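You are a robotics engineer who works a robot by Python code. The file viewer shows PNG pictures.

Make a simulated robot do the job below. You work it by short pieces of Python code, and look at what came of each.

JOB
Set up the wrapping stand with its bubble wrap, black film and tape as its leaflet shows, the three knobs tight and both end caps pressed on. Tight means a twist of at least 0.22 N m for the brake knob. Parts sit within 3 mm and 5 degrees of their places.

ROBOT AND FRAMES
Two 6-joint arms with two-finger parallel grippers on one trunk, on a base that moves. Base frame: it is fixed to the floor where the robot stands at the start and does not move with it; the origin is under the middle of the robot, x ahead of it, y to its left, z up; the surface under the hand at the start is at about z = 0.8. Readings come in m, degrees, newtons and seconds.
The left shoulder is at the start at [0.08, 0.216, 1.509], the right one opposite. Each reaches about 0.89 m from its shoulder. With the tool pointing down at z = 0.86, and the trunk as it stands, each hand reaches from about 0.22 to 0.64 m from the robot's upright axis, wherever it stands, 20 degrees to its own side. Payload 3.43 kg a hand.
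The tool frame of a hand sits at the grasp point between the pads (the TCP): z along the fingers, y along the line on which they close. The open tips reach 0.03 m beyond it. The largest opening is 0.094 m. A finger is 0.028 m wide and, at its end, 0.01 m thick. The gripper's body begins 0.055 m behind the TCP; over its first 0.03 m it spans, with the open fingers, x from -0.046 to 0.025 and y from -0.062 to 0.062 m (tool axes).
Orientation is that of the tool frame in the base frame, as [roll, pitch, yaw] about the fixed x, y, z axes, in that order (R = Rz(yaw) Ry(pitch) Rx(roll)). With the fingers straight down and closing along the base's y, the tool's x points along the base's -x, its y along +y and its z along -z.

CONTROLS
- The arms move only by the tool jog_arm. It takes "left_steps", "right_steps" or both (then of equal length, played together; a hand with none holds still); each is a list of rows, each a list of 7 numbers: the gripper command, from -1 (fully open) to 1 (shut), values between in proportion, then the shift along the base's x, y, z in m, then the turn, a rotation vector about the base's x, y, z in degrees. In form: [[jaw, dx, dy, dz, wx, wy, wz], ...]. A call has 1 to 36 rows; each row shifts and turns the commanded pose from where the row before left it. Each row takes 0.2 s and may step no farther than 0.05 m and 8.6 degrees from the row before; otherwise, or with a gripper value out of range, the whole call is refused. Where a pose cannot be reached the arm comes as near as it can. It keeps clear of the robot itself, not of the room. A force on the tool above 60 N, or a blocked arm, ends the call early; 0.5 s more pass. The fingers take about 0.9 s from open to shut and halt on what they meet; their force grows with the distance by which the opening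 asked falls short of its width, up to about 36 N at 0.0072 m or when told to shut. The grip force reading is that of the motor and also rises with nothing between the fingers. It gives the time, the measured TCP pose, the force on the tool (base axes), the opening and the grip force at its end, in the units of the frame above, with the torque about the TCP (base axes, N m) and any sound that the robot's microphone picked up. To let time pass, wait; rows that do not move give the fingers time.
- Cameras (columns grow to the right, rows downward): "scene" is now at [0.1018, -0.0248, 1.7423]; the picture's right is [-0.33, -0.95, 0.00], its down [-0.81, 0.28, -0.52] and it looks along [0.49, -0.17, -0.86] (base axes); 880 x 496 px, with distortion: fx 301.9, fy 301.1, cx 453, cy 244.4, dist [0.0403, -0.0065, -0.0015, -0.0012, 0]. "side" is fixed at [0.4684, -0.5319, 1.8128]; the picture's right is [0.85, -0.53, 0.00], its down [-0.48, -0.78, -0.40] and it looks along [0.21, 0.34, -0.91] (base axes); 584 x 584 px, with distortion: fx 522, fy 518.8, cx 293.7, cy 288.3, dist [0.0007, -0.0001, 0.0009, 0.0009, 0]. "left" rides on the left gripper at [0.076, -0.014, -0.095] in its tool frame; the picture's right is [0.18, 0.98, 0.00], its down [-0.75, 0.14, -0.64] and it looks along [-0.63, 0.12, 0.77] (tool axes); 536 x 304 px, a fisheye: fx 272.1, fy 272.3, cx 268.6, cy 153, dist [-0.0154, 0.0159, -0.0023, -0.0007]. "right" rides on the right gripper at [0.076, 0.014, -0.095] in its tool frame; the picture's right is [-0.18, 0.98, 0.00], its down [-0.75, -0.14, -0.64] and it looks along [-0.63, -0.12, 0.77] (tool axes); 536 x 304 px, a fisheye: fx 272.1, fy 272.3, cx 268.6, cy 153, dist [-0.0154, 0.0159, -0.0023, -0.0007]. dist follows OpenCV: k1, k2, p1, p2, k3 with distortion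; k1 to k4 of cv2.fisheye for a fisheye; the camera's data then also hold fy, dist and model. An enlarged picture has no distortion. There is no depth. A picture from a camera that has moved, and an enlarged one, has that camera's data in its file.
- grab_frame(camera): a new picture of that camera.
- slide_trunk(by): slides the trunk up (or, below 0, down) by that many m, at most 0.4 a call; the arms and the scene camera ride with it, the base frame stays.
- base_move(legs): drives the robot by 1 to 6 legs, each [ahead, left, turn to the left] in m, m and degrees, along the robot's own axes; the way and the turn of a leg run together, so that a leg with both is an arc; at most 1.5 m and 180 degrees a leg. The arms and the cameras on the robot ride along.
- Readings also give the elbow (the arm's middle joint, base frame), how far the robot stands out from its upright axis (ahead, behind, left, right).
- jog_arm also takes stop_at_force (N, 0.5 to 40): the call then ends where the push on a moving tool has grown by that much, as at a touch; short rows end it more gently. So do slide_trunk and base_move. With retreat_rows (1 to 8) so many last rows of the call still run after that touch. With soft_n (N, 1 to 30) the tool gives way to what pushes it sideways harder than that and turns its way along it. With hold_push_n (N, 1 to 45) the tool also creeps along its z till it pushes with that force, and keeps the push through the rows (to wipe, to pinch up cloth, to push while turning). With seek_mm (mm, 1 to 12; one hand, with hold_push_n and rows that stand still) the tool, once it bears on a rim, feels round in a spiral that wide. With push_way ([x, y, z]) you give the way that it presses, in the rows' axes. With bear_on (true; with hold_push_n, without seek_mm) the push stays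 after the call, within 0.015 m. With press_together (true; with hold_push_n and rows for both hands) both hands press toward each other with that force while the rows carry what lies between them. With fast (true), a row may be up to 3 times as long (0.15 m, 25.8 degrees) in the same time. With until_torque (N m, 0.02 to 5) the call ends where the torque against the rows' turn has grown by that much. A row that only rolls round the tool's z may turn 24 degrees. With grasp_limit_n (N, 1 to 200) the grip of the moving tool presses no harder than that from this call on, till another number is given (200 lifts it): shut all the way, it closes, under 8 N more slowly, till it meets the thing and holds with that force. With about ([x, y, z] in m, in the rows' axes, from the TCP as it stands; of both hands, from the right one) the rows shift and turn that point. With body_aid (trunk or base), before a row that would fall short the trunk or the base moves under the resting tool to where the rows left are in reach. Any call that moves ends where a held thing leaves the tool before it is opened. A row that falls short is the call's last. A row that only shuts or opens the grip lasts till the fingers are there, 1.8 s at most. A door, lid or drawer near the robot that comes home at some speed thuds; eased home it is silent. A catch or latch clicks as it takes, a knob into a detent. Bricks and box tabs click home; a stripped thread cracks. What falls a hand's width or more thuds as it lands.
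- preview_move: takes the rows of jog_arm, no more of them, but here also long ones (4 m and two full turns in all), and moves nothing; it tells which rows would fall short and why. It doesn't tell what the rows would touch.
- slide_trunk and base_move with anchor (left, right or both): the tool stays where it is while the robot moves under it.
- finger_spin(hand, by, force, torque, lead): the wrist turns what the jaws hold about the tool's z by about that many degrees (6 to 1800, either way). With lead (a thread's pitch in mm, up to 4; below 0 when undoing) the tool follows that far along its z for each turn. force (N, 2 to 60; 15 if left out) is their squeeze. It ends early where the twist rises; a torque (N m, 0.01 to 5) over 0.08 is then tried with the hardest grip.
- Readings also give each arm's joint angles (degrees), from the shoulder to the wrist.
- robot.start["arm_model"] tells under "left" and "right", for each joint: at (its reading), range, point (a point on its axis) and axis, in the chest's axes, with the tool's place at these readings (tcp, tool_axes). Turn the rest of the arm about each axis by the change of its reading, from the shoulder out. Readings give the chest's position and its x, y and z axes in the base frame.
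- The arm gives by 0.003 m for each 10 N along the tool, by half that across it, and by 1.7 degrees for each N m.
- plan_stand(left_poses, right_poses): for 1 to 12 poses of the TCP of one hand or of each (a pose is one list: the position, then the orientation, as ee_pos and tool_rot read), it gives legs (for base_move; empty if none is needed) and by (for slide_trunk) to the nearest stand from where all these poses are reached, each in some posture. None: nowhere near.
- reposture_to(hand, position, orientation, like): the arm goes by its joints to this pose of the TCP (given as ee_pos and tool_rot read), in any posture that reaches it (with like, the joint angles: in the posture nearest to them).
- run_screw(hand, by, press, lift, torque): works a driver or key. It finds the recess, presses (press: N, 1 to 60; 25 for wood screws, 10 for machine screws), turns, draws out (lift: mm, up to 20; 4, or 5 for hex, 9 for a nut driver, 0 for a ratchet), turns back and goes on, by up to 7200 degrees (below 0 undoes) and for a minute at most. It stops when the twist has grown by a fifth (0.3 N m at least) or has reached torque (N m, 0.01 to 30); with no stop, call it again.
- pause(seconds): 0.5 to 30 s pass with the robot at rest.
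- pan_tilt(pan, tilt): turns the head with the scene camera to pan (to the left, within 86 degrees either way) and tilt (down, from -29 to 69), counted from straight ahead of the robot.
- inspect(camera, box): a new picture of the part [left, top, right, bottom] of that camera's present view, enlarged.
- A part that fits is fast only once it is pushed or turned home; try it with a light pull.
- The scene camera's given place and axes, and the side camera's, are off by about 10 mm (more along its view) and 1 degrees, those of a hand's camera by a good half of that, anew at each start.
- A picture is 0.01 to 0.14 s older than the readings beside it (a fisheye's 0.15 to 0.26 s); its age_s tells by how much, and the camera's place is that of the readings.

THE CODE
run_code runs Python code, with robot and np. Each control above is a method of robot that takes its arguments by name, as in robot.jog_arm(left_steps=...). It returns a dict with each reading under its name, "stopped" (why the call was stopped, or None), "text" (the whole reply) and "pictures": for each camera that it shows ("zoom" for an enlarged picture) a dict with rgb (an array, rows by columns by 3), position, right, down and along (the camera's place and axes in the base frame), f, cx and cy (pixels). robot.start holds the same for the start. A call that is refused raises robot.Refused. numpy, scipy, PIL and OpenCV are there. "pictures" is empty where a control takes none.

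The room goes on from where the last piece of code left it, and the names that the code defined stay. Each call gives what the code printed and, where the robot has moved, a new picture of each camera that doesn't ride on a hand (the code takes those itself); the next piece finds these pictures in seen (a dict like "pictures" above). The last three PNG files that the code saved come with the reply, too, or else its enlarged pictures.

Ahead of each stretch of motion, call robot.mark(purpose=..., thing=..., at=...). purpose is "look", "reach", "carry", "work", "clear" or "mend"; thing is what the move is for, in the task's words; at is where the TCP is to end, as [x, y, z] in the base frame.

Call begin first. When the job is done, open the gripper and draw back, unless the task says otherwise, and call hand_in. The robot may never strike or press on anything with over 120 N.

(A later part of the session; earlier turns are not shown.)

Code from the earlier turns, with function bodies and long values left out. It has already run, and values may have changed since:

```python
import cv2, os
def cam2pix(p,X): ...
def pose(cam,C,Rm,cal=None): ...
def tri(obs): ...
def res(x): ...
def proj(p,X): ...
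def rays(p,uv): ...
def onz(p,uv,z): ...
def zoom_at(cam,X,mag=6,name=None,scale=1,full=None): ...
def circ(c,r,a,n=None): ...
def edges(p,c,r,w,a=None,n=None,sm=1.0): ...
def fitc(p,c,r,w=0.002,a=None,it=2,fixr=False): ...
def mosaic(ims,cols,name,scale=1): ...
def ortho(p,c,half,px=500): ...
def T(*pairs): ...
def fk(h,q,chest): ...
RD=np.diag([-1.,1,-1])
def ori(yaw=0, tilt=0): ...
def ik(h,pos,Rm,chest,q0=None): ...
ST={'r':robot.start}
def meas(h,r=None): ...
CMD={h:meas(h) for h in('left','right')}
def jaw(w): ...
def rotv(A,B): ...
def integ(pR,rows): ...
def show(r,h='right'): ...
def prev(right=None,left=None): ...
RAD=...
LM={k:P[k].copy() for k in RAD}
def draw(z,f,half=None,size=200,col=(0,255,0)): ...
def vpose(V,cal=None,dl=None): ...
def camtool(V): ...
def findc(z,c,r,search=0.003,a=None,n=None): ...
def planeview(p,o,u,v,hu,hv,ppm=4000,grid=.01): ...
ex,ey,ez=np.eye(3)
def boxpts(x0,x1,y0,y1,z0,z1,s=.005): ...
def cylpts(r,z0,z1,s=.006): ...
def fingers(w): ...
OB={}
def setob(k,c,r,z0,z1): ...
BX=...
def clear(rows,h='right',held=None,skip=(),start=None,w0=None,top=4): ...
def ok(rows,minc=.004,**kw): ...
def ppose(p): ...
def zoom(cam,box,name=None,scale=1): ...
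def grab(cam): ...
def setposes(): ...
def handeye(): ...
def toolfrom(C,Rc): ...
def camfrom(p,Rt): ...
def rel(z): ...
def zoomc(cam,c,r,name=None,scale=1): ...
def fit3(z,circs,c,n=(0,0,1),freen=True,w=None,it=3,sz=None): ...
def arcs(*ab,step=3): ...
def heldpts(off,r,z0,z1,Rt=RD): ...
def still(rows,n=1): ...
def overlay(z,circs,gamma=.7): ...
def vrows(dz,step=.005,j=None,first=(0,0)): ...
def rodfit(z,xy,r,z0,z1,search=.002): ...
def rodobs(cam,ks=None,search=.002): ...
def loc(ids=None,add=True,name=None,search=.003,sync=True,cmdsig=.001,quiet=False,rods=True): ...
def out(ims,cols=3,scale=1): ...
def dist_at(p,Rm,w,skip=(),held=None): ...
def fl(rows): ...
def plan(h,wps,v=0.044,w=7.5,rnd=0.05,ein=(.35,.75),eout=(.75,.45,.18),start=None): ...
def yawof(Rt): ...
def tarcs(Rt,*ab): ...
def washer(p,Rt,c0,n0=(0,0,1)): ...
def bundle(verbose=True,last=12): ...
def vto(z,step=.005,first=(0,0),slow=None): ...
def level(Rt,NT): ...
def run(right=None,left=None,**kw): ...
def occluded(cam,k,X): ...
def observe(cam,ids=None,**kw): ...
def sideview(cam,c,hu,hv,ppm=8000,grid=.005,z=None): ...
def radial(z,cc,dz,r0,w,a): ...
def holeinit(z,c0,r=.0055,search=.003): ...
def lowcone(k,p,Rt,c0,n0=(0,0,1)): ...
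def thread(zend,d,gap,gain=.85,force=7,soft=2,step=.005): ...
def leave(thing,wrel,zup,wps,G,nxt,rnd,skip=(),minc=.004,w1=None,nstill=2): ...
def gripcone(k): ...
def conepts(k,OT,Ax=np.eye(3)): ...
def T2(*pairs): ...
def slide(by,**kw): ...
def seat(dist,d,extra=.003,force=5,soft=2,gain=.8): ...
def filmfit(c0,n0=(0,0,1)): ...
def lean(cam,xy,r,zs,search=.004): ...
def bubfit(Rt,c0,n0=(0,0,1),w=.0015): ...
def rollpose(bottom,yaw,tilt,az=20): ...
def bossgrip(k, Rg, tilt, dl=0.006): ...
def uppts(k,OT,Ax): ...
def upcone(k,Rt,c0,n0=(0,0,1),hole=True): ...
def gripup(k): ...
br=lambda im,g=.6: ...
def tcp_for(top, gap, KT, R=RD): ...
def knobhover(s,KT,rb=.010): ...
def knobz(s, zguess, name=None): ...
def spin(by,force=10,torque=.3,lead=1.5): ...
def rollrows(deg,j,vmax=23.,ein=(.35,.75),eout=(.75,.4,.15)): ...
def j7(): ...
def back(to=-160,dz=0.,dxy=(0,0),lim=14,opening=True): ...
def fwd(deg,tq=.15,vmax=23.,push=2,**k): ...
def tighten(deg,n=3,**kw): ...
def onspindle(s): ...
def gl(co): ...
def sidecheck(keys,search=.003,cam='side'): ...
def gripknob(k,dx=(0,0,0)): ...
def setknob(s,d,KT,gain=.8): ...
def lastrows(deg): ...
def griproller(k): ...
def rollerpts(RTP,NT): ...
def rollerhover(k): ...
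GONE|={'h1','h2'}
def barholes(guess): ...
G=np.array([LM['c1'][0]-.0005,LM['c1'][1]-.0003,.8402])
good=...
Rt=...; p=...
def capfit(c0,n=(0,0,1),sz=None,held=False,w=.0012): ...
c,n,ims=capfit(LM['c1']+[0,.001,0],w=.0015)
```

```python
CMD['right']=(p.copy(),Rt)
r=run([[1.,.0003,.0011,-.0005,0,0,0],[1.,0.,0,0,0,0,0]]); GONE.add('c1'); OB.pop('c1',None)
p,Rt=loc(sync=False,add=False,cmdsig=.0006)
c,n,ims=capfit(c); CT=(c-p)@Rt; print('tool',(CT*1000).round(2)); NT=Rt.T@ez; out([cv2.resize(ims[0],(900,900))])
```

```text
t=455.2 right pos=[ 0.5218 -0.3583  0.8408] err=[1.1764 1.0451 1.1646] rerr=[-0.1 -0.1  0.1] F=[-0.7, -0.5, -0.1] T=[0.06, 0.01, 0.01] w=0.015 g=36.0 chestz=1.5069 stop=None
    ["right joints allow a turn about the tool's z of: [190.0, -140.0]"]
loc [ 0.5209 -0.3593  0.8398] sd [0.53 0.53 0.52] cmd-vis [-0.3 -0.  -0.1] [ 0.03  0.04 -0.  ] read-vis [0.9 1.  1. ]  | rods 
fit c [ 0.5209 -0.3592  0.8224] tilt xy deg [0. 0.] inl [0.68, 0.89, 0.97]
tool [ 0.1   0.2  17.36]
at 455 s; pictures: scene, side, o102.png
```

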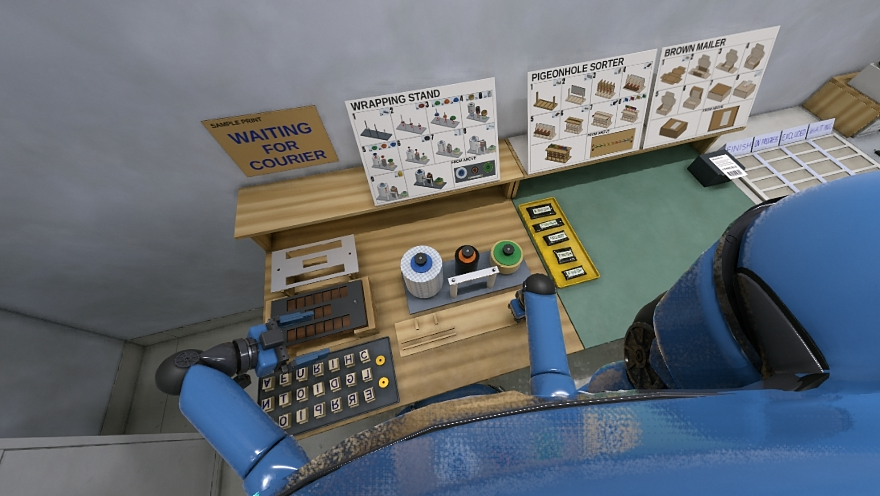

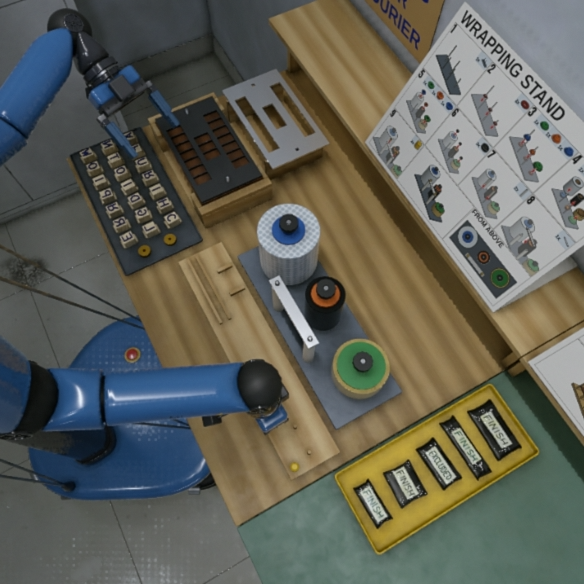

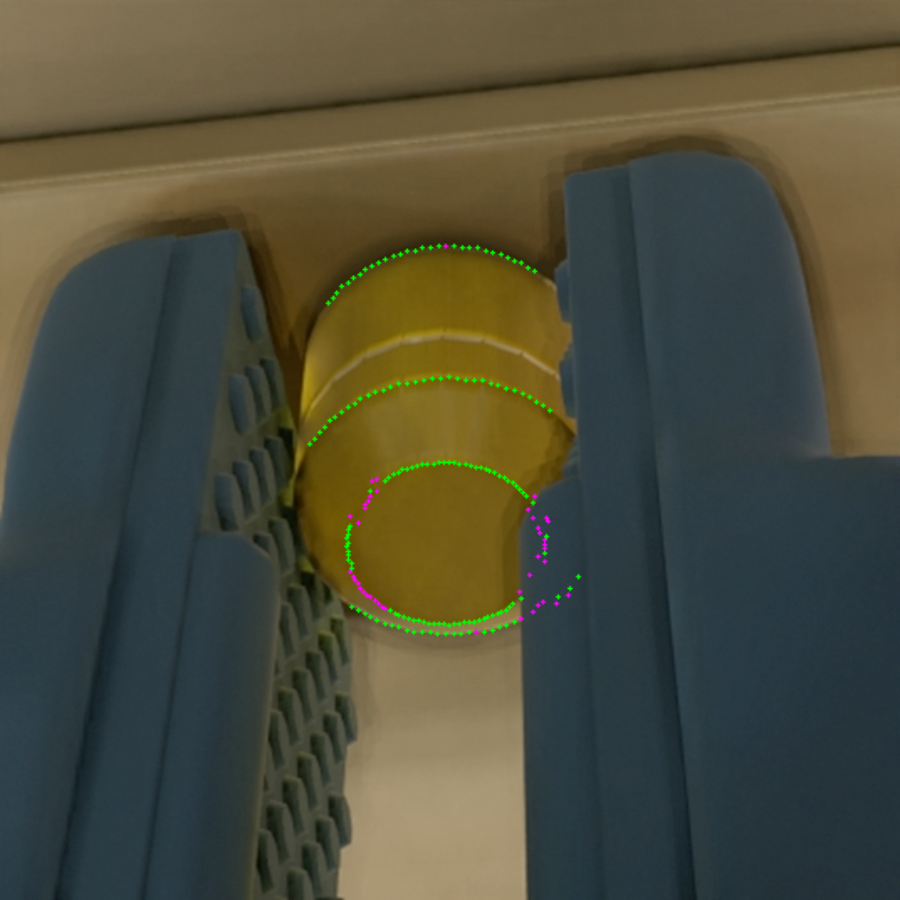

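```python
def caphover(k):
    p,Rt=ST['vis']; top=LM[k]; c,n,ims=capfit(p+Rt@CT,Rt@NT); print('in tool',((c-p)@Rt*1000).round(2)); b=c-n*.016; print('bottom-top',((b-top)*1000).round(2),'tilt',np.degrees(n[:2]).round(2))
    zr=zoomc('right',[top[0],top[1],top[2]+.004],.02)
    grab('left'); zl=zoomc('left',[top[0],top[1],top[2]+.004],.022); C,_=ppose(zl); h=np.array([top[0]-C[0],top[1]-C[1],0]); h/=np.linalg.norm(h); u=np.array([-h[1],h[0],0])
    fa=rodfit(zl,top[:2],.008,b[2]+.0005,b[2]+.0025,.003); fb=rodfit(zl,top[:2],.004,top[2]-.006,top[2]-.002,.003); fr=rodfit(zr,top[:2],.004,top[2]-.008,top[2]-.003,.002)
    print('left u',u.round(2),'pred',round((b-top)@u*1000,2),[(n_,round(q['mid']*1000,2),round(q['dw']*1000,2),round(q['q'])) for n_,q in(('cap',fa),('pin',fb),('pin in right cam',fr)) if q])
    return top-b,[cv2.resize(br(zl['rgb'][::-1,::-1]),(700,700)),cv2.resize(br(zr['rgb']),(700,700))]
CP=cylpts(.008,CT[2],CT[2]+.016); CMD['right']=(p.copy(),Rt); RH=Rt.copy()
H=LM['p1']+[0,0,.008+.016]-RH@CT+[-.0002,.0002,0]; print(H)
rows=still(plan('right',[([p[0],p[1],.895],RH,None,.03),([.59,-.25,1.0],RH),([H[0],H[1],1.003],RH),(H,RH,None,.012)],rnd=[.03,.045,.018]),2)
if ok(rows,held=CP):
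    robot.mark(purpose='carry',thing='end cap',at=[float(H[0]),float(H[1]),float(H[2]-.017)])
    run(rows); p,Rt=loc(sync=False,add=False)
    d,ims=caphover('p1'); out(ims,2)
```

```text
[ 0.657  -0.1854  0.9798]
14 rows; clearance mm: [('p1', 9, 12), ('bar', 18, 12), ('st1', 20, 10), ('ro1', 24, 12)]
preview: every row is in reach
t=458.1 right pos=[ 0.6584 -0.1852  0.9803] err=[1.4259 0.2068 0.5273] rerr=[0.1 0.4 0.1] F=[-0.5, 0.2, -1.2] T=[-0.02, -0.01, -0.01] w=0.0149 g=36.3 chestz=1.5069 stop=None
    ["right joints allow a turn about the tool's z of: [160.0, -180.0]"]
loc [ 0.6575 -0.1848  0.9795] sd [0.36 0.52 0.41] cmd-vis [-0.6 -0.6  0.3] [-0.07 -0.31 -0.01] read-vis [ 0.9 -0.4  0.8] s3:0.02 | rods 
fit c [ 0.6576 -0.1846  0.962 ] tilt xy deg [ 0.31 -0.07] inl [0.65, 0.75, 0.42]
in tool [-0.14  0.26 17.49]
bottom-top [0.42 0.9  7.55] tilt [ 0.31 -0.07]
left u [0.98 0.21 0.  ] pred 0.6 [('cap', np.float64(0.22), np.float64(-0.44), 26), ('pin', np.float64(-0.28), np.float64(-0.16), 7), ('pin in right cam', np.float64(0.21), np.float64(-0.05), 2)]
at 458 s; pictures: scene, side, o103.png
```

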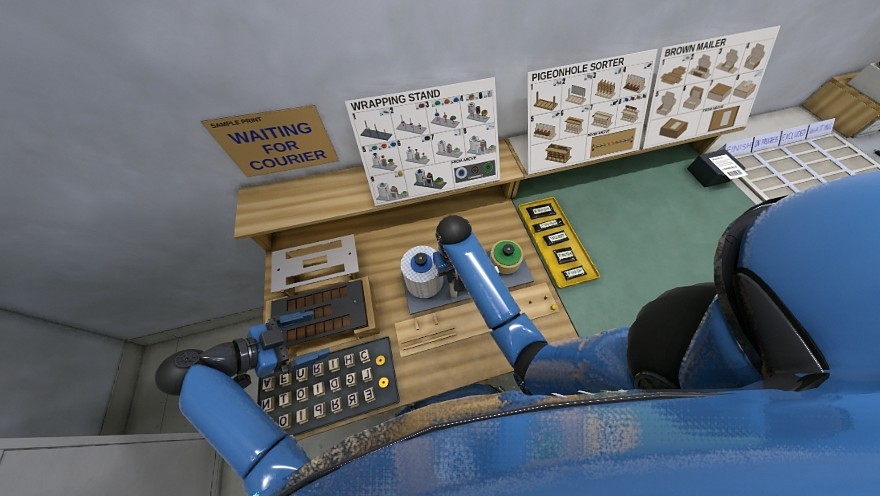

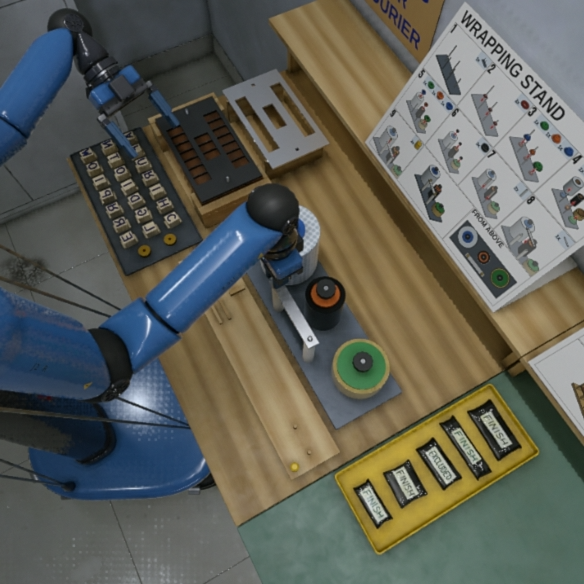

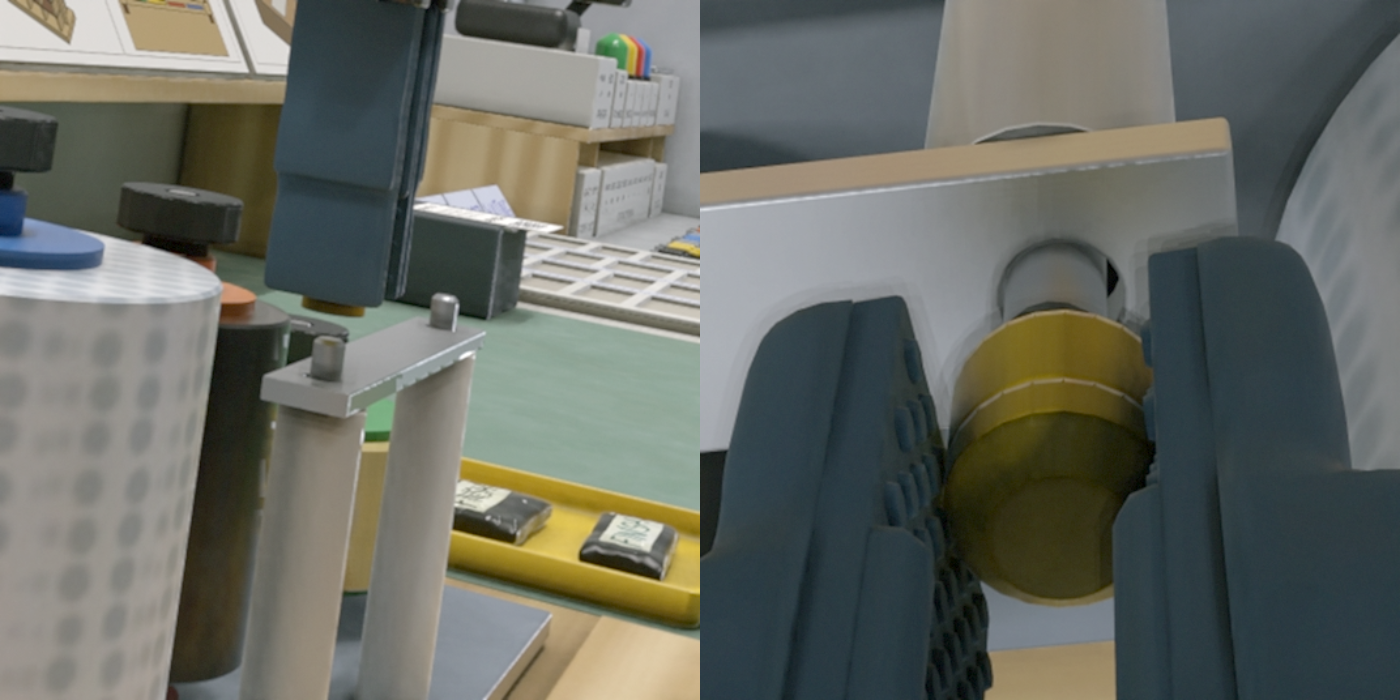

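```python
p,Rt=ST['vis']; CMD['right']=(p.copy(),CMD['right'][1])
rows=vrows(-.0055,.003,first=(-.0003,-.0006))+vrows(-.004,.002)+vrows(-.009,.0013)
r=run(rows,stop_at_force=5,soft_n=2)
p,Rt=loc(sync=False,add=False,cmdsig=None); d,ims=caphover('p1'); out(ims,2)
```

```text
t=461.0 right pos=[ 0.6567 -0.1866  0.9631] err=[-0.5428 -1.1931  2.1428] rerr=[0.1 0.4 0.1] F=[-0.7, 0.1, 1.6] T=[-0.01, 0.01, 0.02] w=0.0149 g=36.0 chestz=1.5069 stop=stopped in row 11 (right hand): the force on the tool changed by as much as was asked; the commanded pose now lies on the row's line, as far along as the tool got
    ["right joints allow a turn about the tool's z of: [160.0, -180.0]", "stopped in row 11 (right hand): the force on the tool changed by as much as was asked; the commanded pose now lies on the row's line, as far along as the tool got"]
loc [ 0.6575 -0.1858  0.963 ] sd [0.47 0.7  0.49] cmd-vis [-1.3 -0.1  0.1] [-0.06  0.04  0.09] read-vis [-0.8 -0.8  0.1] s3:0.01 | rods 
fit c [ 0.6575 -0.1856  0.9457] tilt xy deg [ 0.37 -0.12] inl [0.66, 0.58, 0.97]
in tool [-0.02  0.26 17.31]
bottom-top [ 0.23 -0.12 -8.68] tilt [ 0.37 -0.12]
left u [0.98 0.21 0.  ] pred 0.21 [('cap', np.float64(-0.08), np.float64(-0.48), 13), ('pin', np.float64(1.52), np.float64(0.4), 0), ('pin in right cam', np.float64(2.01), np.float64(-0.37), 0)]
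at 461 s; pictures: scene, side, o104.png
```

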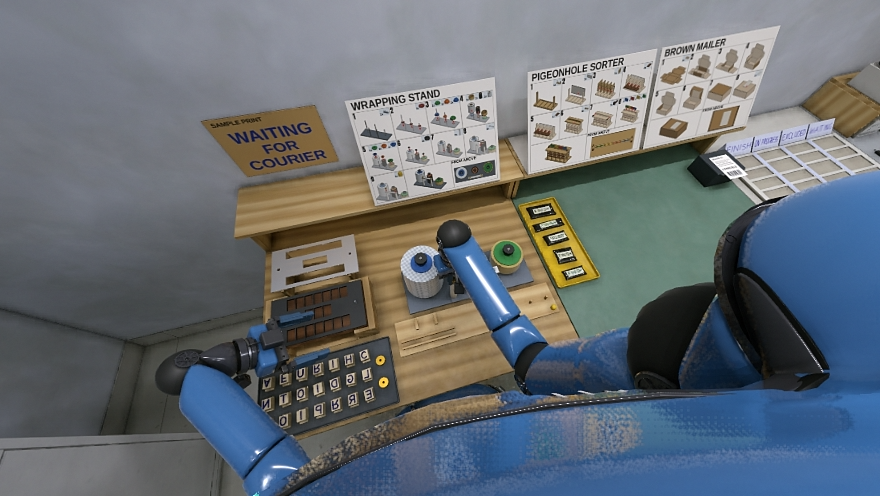

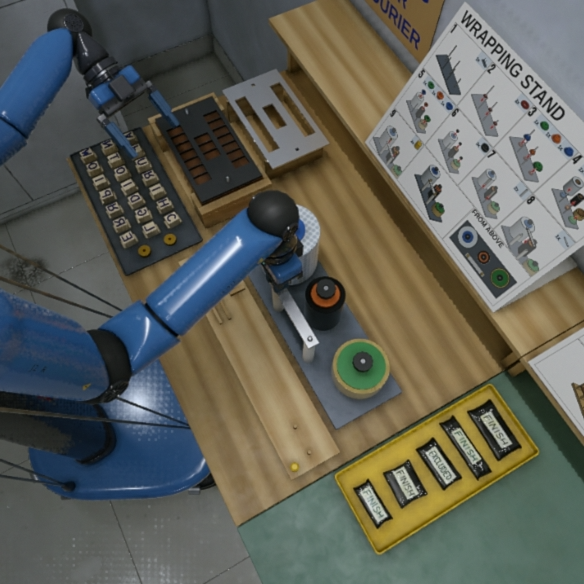

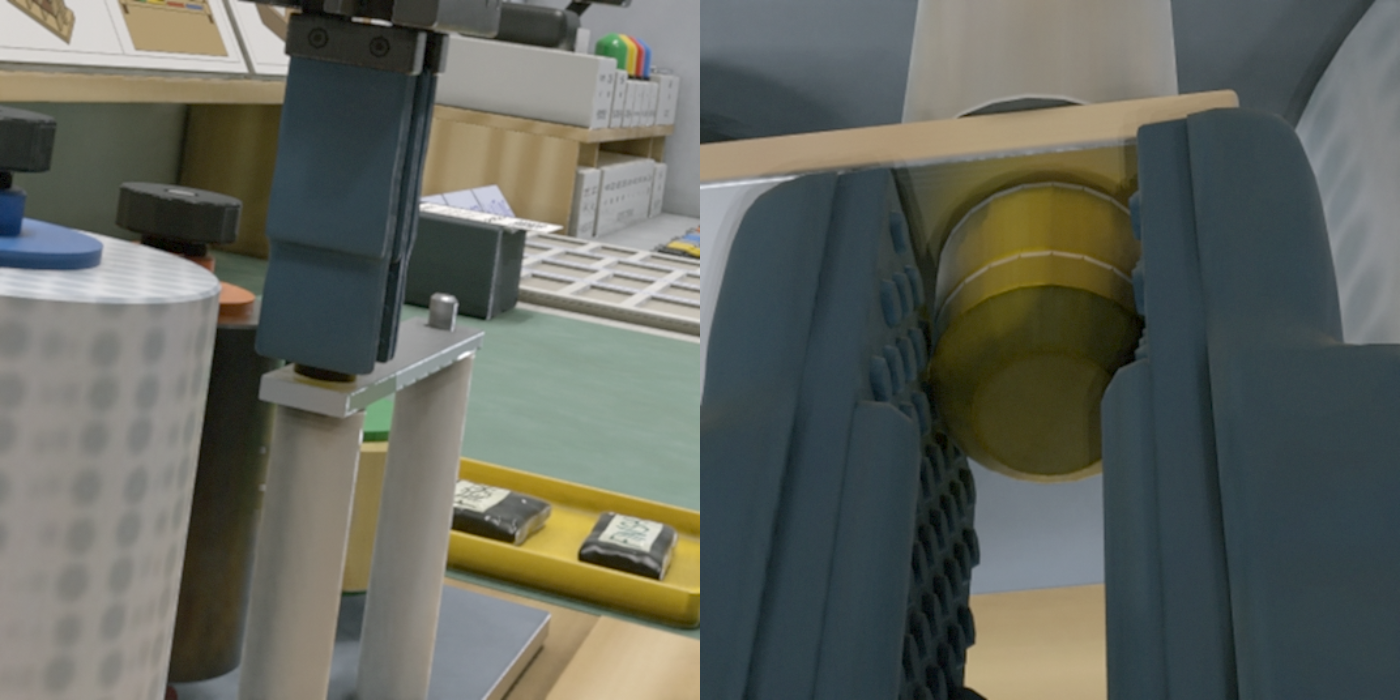

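```python
robot.mark(purpose='work',thing='end cap',at=[float(p[0]),float(p[1]),float(p[2]-.001)])
r=run([[1.,0.,0,0,0,0,0]]*6,hold_push_n=20)
print(r['text'].split('right_ee_pos')[1])
p,Rt=loc(sync=False,add=False,cmdsig=None); d,ims=caphover('p1'); out(ims,2)
```

```text
t=462.4 right pos=[ 0.6566 -0.1866  0.9628] err=[ 0.4 -0.7 -0.3] rerr=[ 0.  -0.3 -0.1] F=[-3.7, -1.7, 19.8] T=[-0.03, 0.08, 0.02] w=0.0149 g=35.8 chestz=1.5075 stop=None
    ["right joints allow a turn about the tool's z of: [160.0, -180.0]", 'heard: snap']
: [0.6566, -0.1866, 0.9628]
right_tool_rot: [-179.9, 0.1, -180.0]
right_ft_force: [-3.7, -1.7, 19.8]
right_mean force: [-1.96, -1.57, 16.82]
right_ft_torque: [-0.03, 0.08, 0.02]
right_grip_width: 0.0149
right_finger_force: 35.8
right_joint angles: [-11.0, 2.7, 0.0, 97.8, -0.2, -100.3, 10.8]
right_elbow: [0.347, -0.2464, 1.1455]
right joints allow a turn about the tool's z of: [160.0, -180.0]
trunk travel left (down, up): [-0.839, 0.001]
robot x, y, heading: [0.2148, -0.0397, -0.2]
stands out: [0.491, 0.387, 0.454, 0.344]
chest position: [0.2107, -0.0401, 1.5075]
chest axes: [[1.0, -0.0018, 0.0019], [0.0018, 1.0, -0.0002], [-0.0019, 0.0002, 1.0]]
head pan, tilt: [-19.0, 59.0]
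heard: snap
loc [ 0.6574 -0.1859  0.9626] sd [0.46 0.7  0.49] cmd-vis [-1.3 -0.   0.2] [0.02 0.36 0.06] read-vis [-0.8 -0.7  0.2] s3:0.01 | rods 
fit c [ 0.6575 -0.1857  0.9452] tilt xy deg [ 0.05 -0.04] inl [0.63, 0.6, 0.97]
in tool [-0.05  0.24 17.37]
bottom-top [ 0.38 -0.21 -9.18] tilt [ 0.05 -0.04]
left u [0.98 0.21 0.  ] pred 0.33 [('cap', np.float64(1.62), np.float64(-0.6), 0), ('pin', np.float64(-3.2), np.float64(-0.32), 0), ('pin in right cam', np.float64(1.83), np.float64(-0.09), 2)]
at 462 s; pictures: scene, side, o105.png
```

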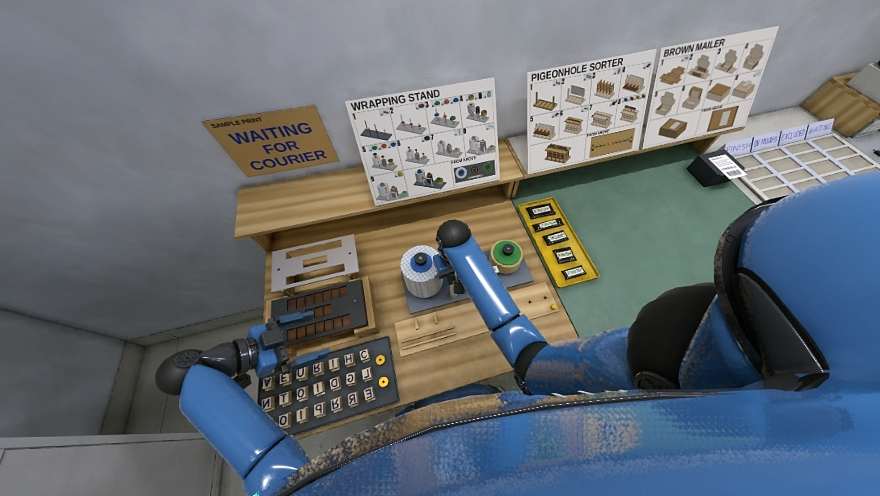

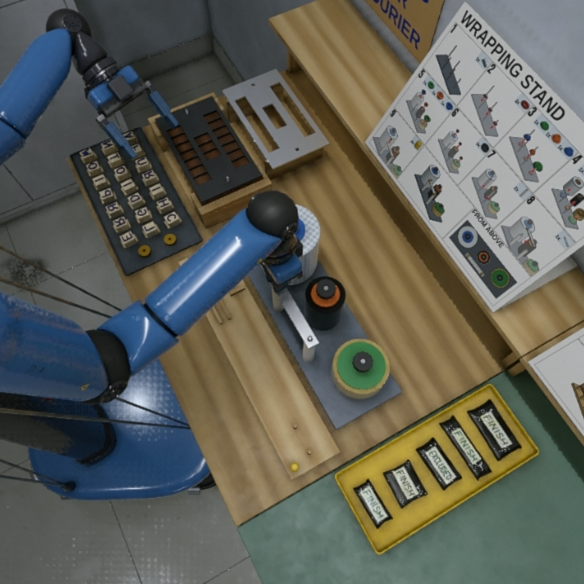

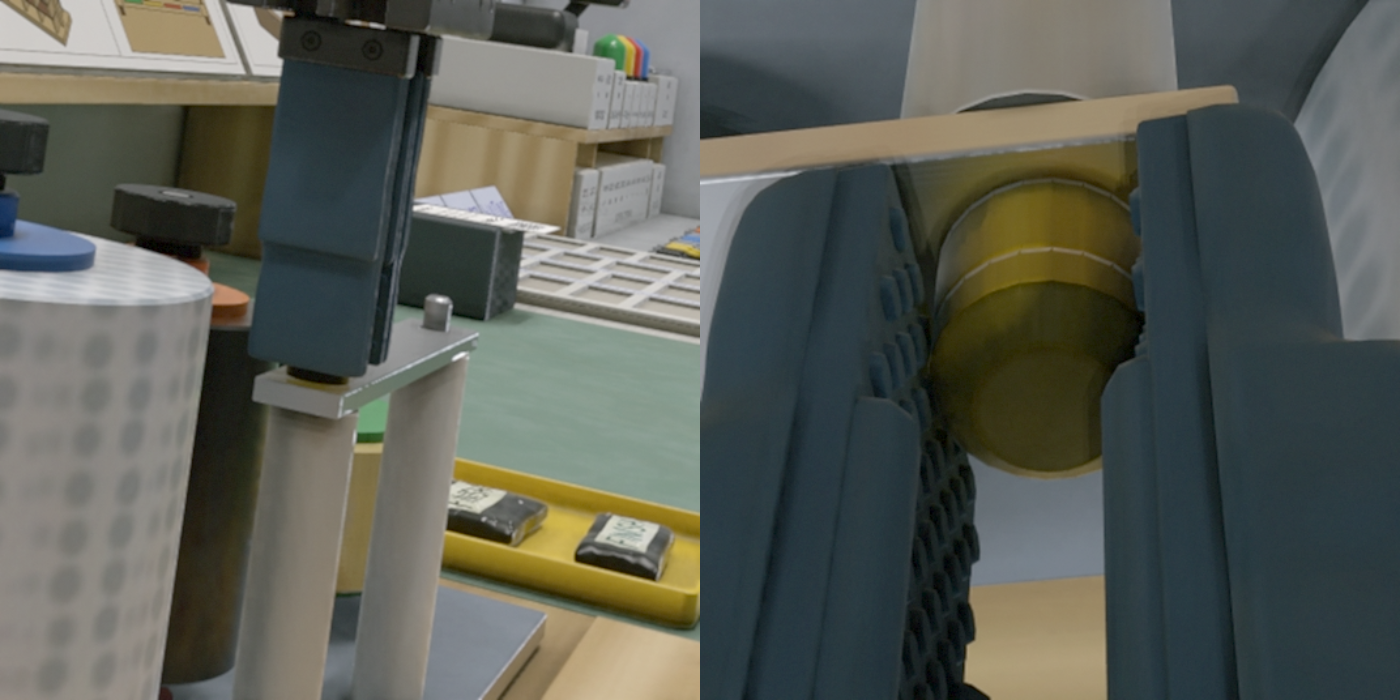

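```python
zcap=p[2]
r=run([[1.,0.,0,.0007,0,0,0]]); Fz=r['right_ft_force'][2]
if Fz>3:
    dz=(Fz+2)*.0003; r=run(still(vrows(dz,.003),2)); print(r['right_mean force'])
p,Rt=loc(sync=False,add=False,cmdsig=None); d,ims=caphover('p1'); out(ims,2)
```

```text
t=463.0 right pos=[ 0.6566 -0.1867  0.9628] err=[ 0.5 -0.8 -0.7] rerr=[ 0.  -0.4 -0. ] F=[-1.2, -0.2, 18.8] T=[-0.04, 0.05, -0.01] w=0.0149 g=36.4 chestz=1.5059 stop=None
    ["right joints allow a turn about the tool's z of: [160.0, -180.0]"]
t=464.0 right pos=[ 0.6567 -0.1868  0.9632] err=[ 0.6  -0.9  -6.54] rerr=[ 0.  -0.1  0. ] F=[-1.1, -0.5, 4.9] T=[0.05, -0.01, 0.0] w=0.0149 g=35.9 chestz=1.5063 stop=None
    ["right joints allow a turn about the tool's z of: [160.0, -180.0]"]
[-1.47, 0.11, 5.25]
loc [ 0.6575 -0.186   0.963 ] sd [0.49 0.7  0.49] cmd-vis [-1.4  0.1  6.7] [-0.05  0.18  0.08] read-vis [-0.8 -0.8  0.2] s3:0.01 | rods 
fit c [ 0.6575 -0.1857  0.9457] tilt xy deg [ 0.22 -0.11] inl [0.6, 0.58, 0.97]
in tool [-0.01  0.26 17.3 ]
bottom-top [ 0.3  -0.25 -8.66] tilt [ 0.22 -0.11]
left u [0.98 0.21 0.  ] pred 0.24 [('cap', np.float64(0.4), np.float64(-0.56), 0), ('pin', np.float64(1.32), np.float64(-0.32), 0), ('pin in right cam', np.float64(1.89), np.float64(-0.45), 0)]
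at 464 s; pictures: scene, side, o106.png
```

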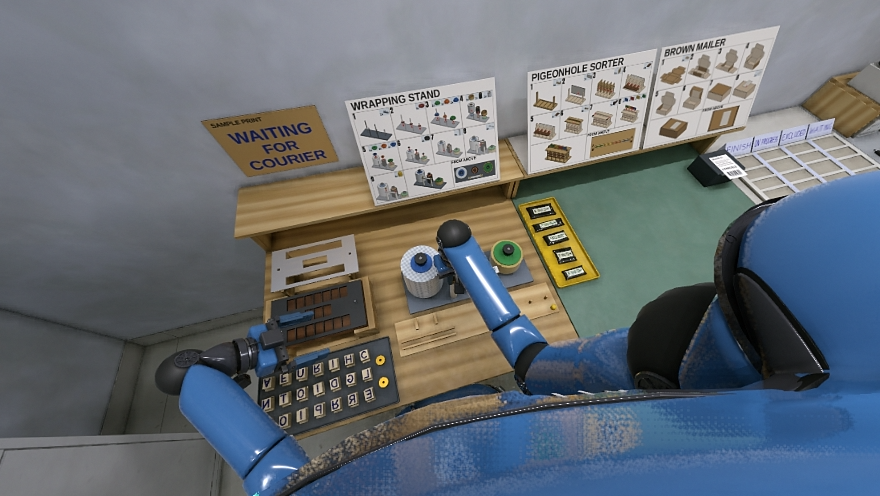

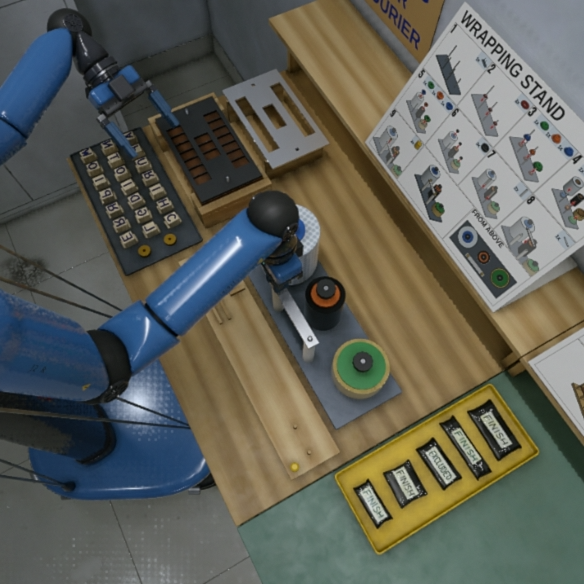

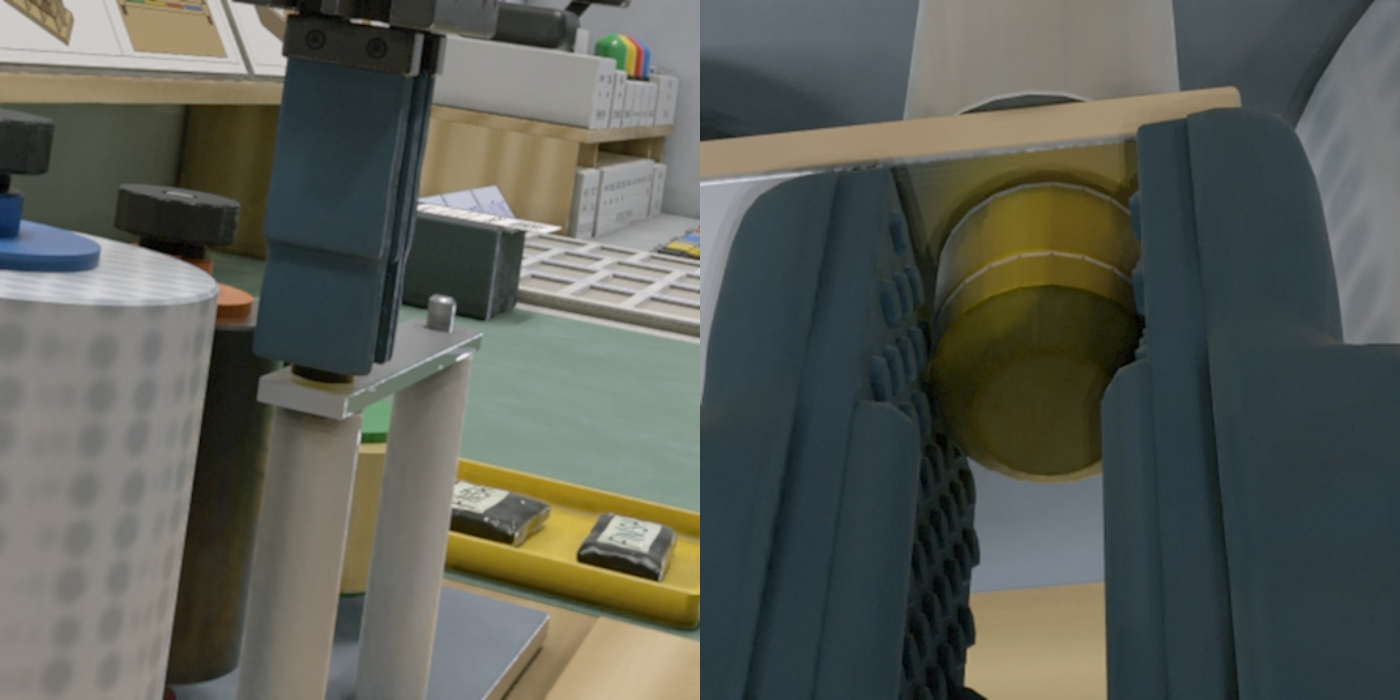

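```python
r=run(still(vrows(.0038,.002),2)); print(r['right_mean force'])
p,Rt=loc(sync=False,add=False,cmdsig=None); d,ims=caphover('p1')
```

```text
t=464.9 right pos=[ 0.6567 -0.187   0.9635] err=[  0.6   -1.1  -10.04] rerr=[ 0.1 -0.1 -0. ] F=[0.1, 0.5, -5.5] T=[0.03, -0.04, -0.02] w=0.0149 g=35.7 chestz=1.5066 stop=None
    ["right joints allow a turn about the tool's z of: [160.0, -180.0]"]
[-0.22, 0.67, -4.98]
loc [ 0.6576 -0.1861  0.9634] sd [0.49 0.7  0.49] cmd-vis [-1.5  0.2 10.1] [-0.11  0.14  0.08] read-vis [-0.9 -0.9  0.1] s3:0.01 | rods 
fit c [ 0.6576 -0.1859  0.9461] tilt xy deg [ 0.27 -0.17] inl [0.59, 0.61, 0.97]
in tool [-0.04  0.25 17.35]
bottom-top [ 0.37 -0.39 -8.35] tilt [ 0.27 -0.17]
left u [0.98 0.21 0.  ] pred 0.28 [('cap', np.float64(-0.6), np.float64(-0.64), 0), ('pin', np.float64(2.14), np.float64(0.52), 0), ('pin in right cam', np.float64(1.43), np.float64(0.31), 1)]
at 465 s; pictures: scene, side, 1886_zoom.png, 1887_zoom.png, 1889_zoom.png
```

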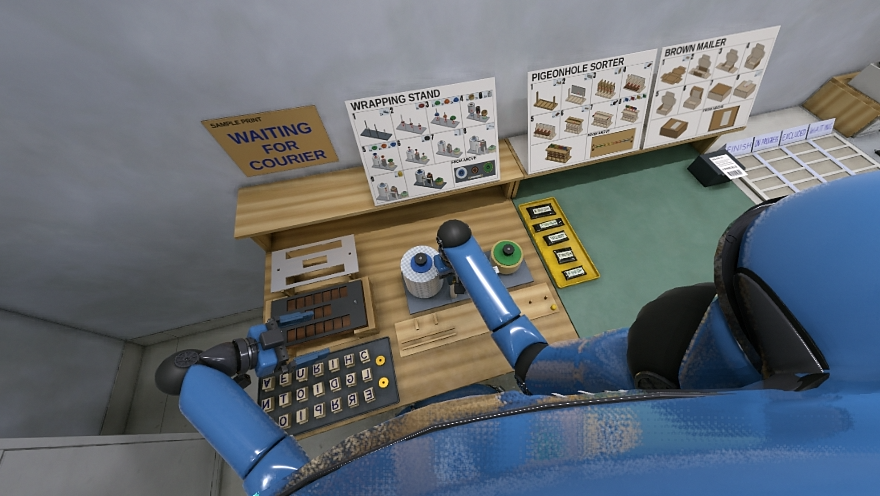

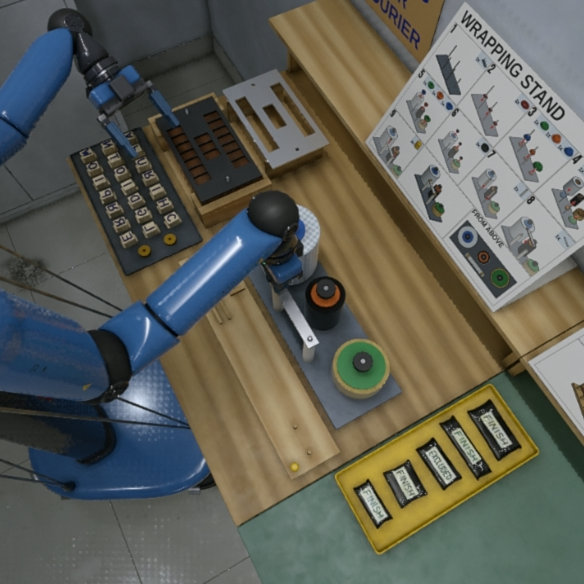

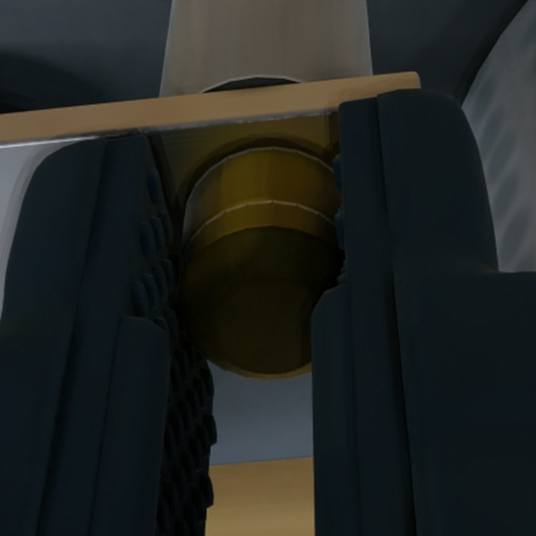

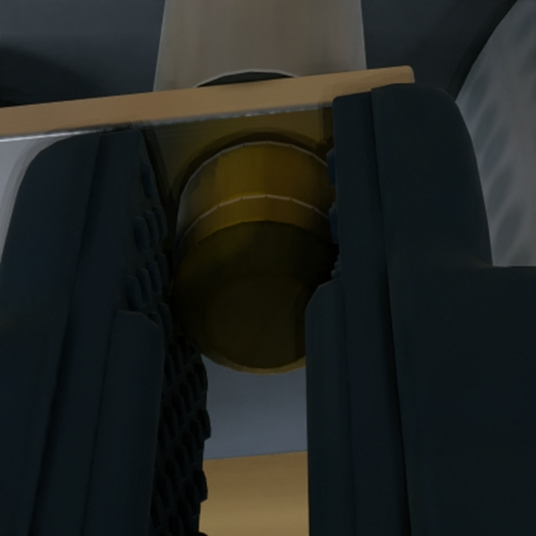

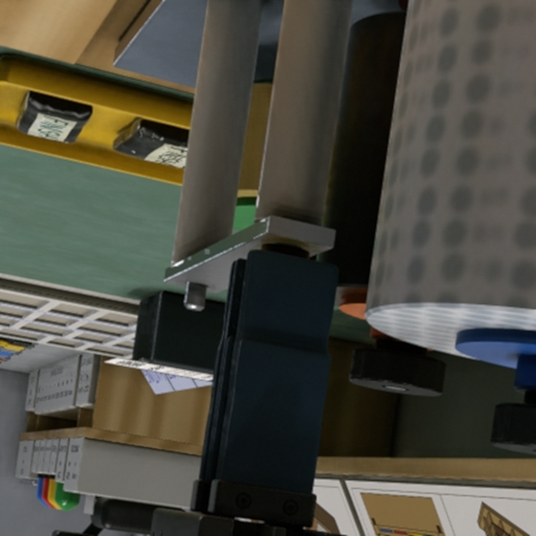

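```python
CMD['right']=(np.array([LM['p1'][0],LM['p1'][1]-.0003,p[2]+.0016]),Rt); OB['cap1']=[(LM['p1'][:2].copy(),.008,.9294,.9456)]; GONE.add('p1')
NEW=sidecheck(('c2',)); LM['c2']=NEW['c2']
G=np.array([LM['c2'][0],LM['c2'][1]-.0002,.8400])
good=leave('end cap',.028,.996,[([.55,-.40,.975],RD,jaw(.03)),([G[0],G[1],.915],RD,None),([G[0],G[1],.87],RD,None,.03),(G,RD,None,.013)],G,'end cap',rnd=[.016,.05,.03,0],minc=.003)
if good:
    print(dist_at(G,RD,.03)); p,Rt=loc(sync=False,add=False,cmdsig=.001)
    c,n,ims=capfit(LM['c2'],w=.002); print('tool',((c-p)@Rt*1000).round(2))
    grab('left'); zl=zoomc('left',[LM['p1'][0],LM['p1'][1]-.03,.93],.03)
    out([cv2.resize(br(zl['rgb'][::-1,::-1]),(700,700)),cv2.resize(ims[0],(700,700))],2)
```

```text
c2 [ 0.5165 -0.4711  0.8226] [-0.   0.2  0. ] 4.55 1.0
17 rows; clearance mm: [('cap1', 6, 0), ('c2', 7, 13), ('p1', 10, 0), ('bar', 11, 0)]
preview: every row is in reach
t=466.1 right pos=[ 0.6571 -0.1869  0.9633] err=[-0.0397 -1.1444 -1.715 ] rerr=[-0.1  0.   0.1] F=[-1.0, 0.1, 0.5] T=[0.02, 0.0, -0.02] w=0.0278 g=0.1 chestz=1.5067 stop=None
    ["right joints allow a turn about the tool's z of: [160.0, -180.0]"]
t=469.6 right pos=[ 0.5182 -0.4703  0.8402] err=[1.6672 0.9502 0.2   ] rerr=[0.  0.  0.1] F=[0.2, 0.5, 0.0] T=[0.03, 0.01, 0.02] w=0.0299 g=0.1 chestz=1.5067 stop=None
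    ["right joints allow a turn about the tool's z of: [210.0, -120.0]"]
[('c2', np.float64(7.1)), ('peg2', np.float64(19.3)), ('peg1', np.float64(35.8))]
loc [ 0.5173 -0.4707  0.8402] sd [0.39 0.12 0.55] cmd-vis [-0.8 -0.5 -0.2] [-0.04 -0.05 -0.01] read-vis [ 0.9  0.4 -0. ] c2:0.00 | rods 
fit c [ 0.5167 -0.4711  0.8224] tilt xy deg [0. 0.] inl [0.69, 0.89, 0.42]
tool [ 0.62 -0.36 17.82]
at 470 s; pictures: scene, side, o107.png
```

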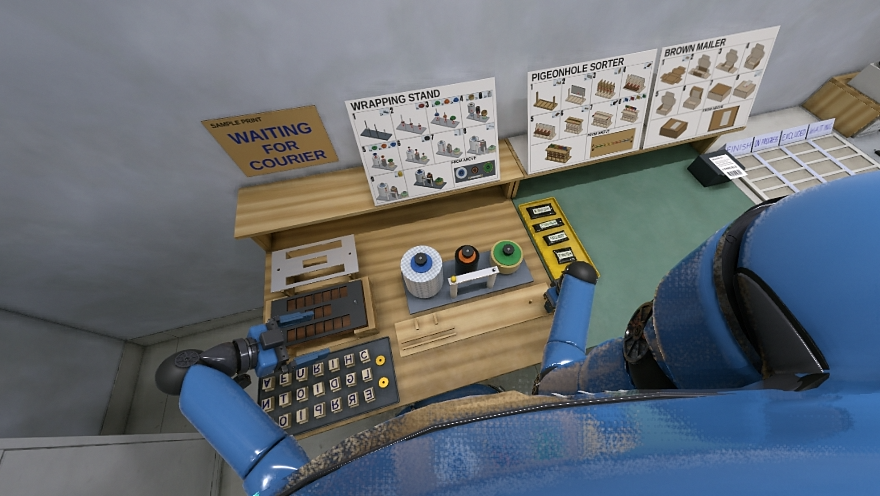

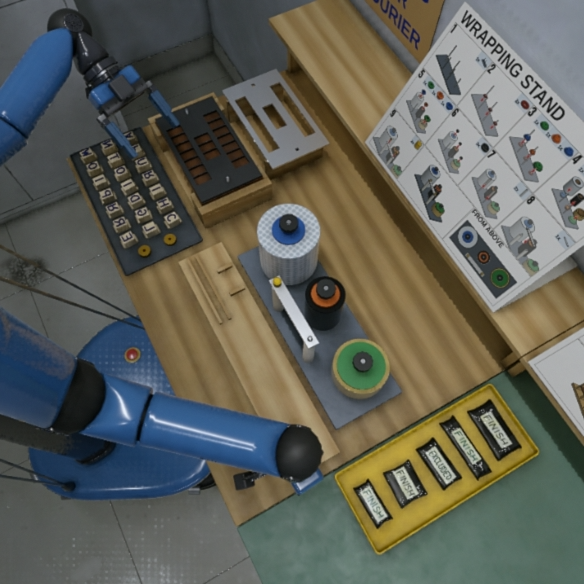

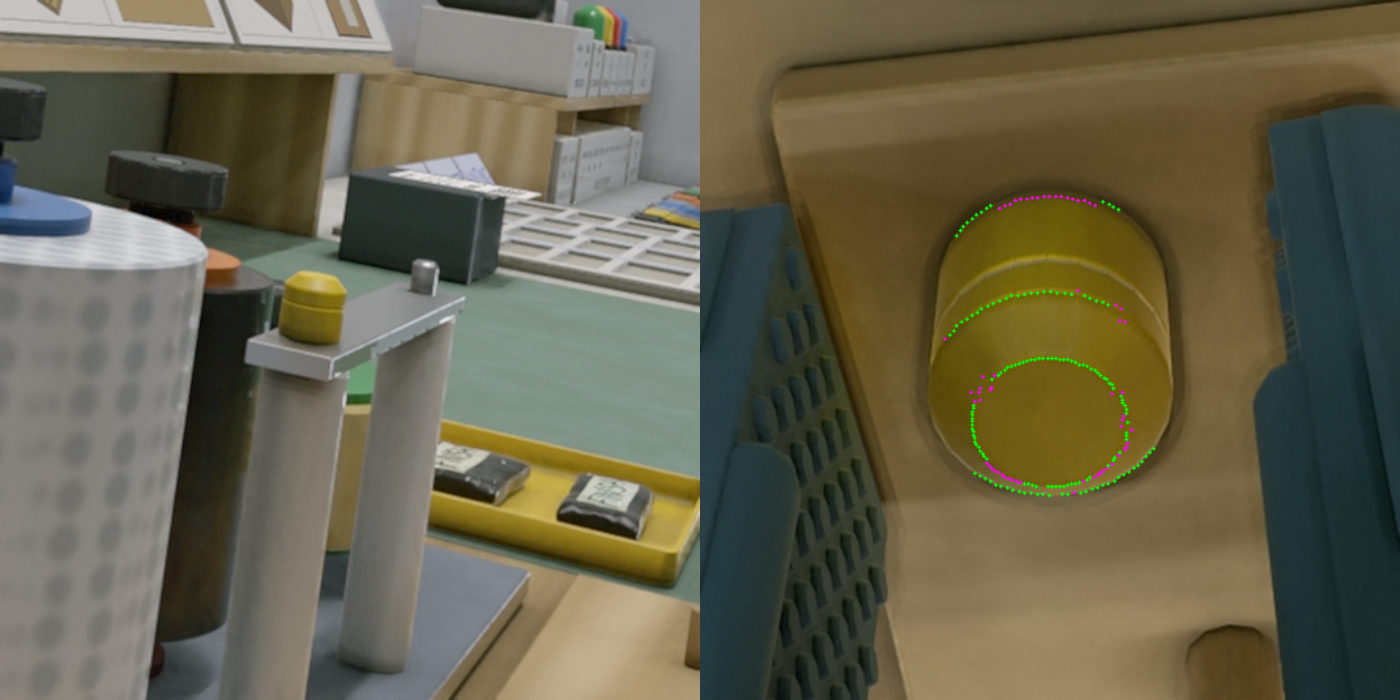

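```python
CMD['right']=(p.copy(),Rt)
r=run([[1.,-.0005,-.0005,-.0004,0,0,0],[1.,0.,0,0,0,0,0]]); GONE.add('c2'); OB.pop('c2',None)
p,Rt=loc(sync=False,add=False,cmdsig=.0006)
c,n,ims=capfit(c); CT=(c-p)@Rt; print('tool',(CT*1000).round(2)); NT=Rt.T@ez
CP=cylpts(.008,CT[2],CT[2]+.016); CMD['right']=(p.copy(),Rt); RH=Rt.copy()
H=LM['p2']+[0,0,.008+.016]-RH@CT+[-.0003,-.0002,0]; print(H)
rows=still(plan('right',[([p[0],p[1],.90],RH,None,.03),([.585,-.375,1.0],RH),([H[0],H[1],1.003],RH),(H,RH,None,.012)],rnd=[.03,.045,.018]),2)
if abs(ST['r']['right_grip_width']-.015)<.001 and abs(CT[2]-.0174)<.0015 and ok(rows,held=CP):
    robot.mark(purpose='carry',thing='end cap',at=[float(H[0]),float(H[1]),float(H[2]-.017)])
    run(rows); p,Rt=loc(sync=False,add=False)
    d,ims=caphover('p2'); out(ims,2)
```

```text
t=470.6 right pos=[ 0.5173 -0.4712  0.8405] err=[0.4837 0.0286 0.699 ] rerr=[-0.  -0.   0.1] F=[0.4, -0.3, 0.1] T=[-0.01, -0.01, 0.03] w=0.0149 g=36.1 chestz=1.5067 stop=None
    ["right joints allow a turn about the tool's z of: [210.0, -120.0]"]
loc [ 0.5169 -0.4712  0.8399] sd [0.5  0.49 0.5 ] cmd-vis [-0.1 -0.1 -0.1] [-0.    0.02  0.  ] read-vis [ 0.4 -0.   0.6]  | rods 
fit c [ 0.5165 -0.4709  0.8221] tilt xy deg [0. 0.] inl [0.68, 0.85, 1.0]
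tool [ 0.45  0.26 17.73]
[ 0.6499 -0.3097  0.9801]
14 rows; clearance mm: [('p2', 9, 11), ('bar', 18, 11), ('peg2', 18, 0), ('ro2', 24, 11)]
preview: every row is in reach
t=473.5 right pos=[ 0.6513 -0.311   0.9796] err=[ 1.3972 -1.328  -0.5333] rerr=[-0.  -0.   0.1] F=[0.8, 0.3, 0.2] T=[0.0, -0.01, -0.01] w=0.0149 g=35.5 chestz=1.5067 stop=None
    ["right joints allow a turn about the tool's z of: [180.0, -160.0]"]
loc [ 0.6505 -0.3104  0.9796] sd [0.16 0.11 0.14] cmd-vis [-0.6  0.7  0.6] [-0.01 -0.01 -0.01] read-vis [ 0.8 -0.6  0. ] s2:0.04 s3:0.04 | rods 
fit c [ 0.6499 -0.31    0.9621] tilt xy deg [ 0.01 -0.01] inl [0.7, 0.43, 0.65]
in tool [ 0.55  0.33 17.47]
bottom-top [ 0.15 -0.84  7.69] tilt [ 0.01 -0.01]
left u [0.99 0.15 0.  ] pred 0.02 [('cap', np.float64(-0.22), np.float64(0.36), 7), ('pin', np.float64(-0.16), np.float64(0.16), 8), ('pin in right cam', np.float64(-0.79), np.float64(0.27), 3)]
at 474 s; pictures: scene, side, o108.png
```

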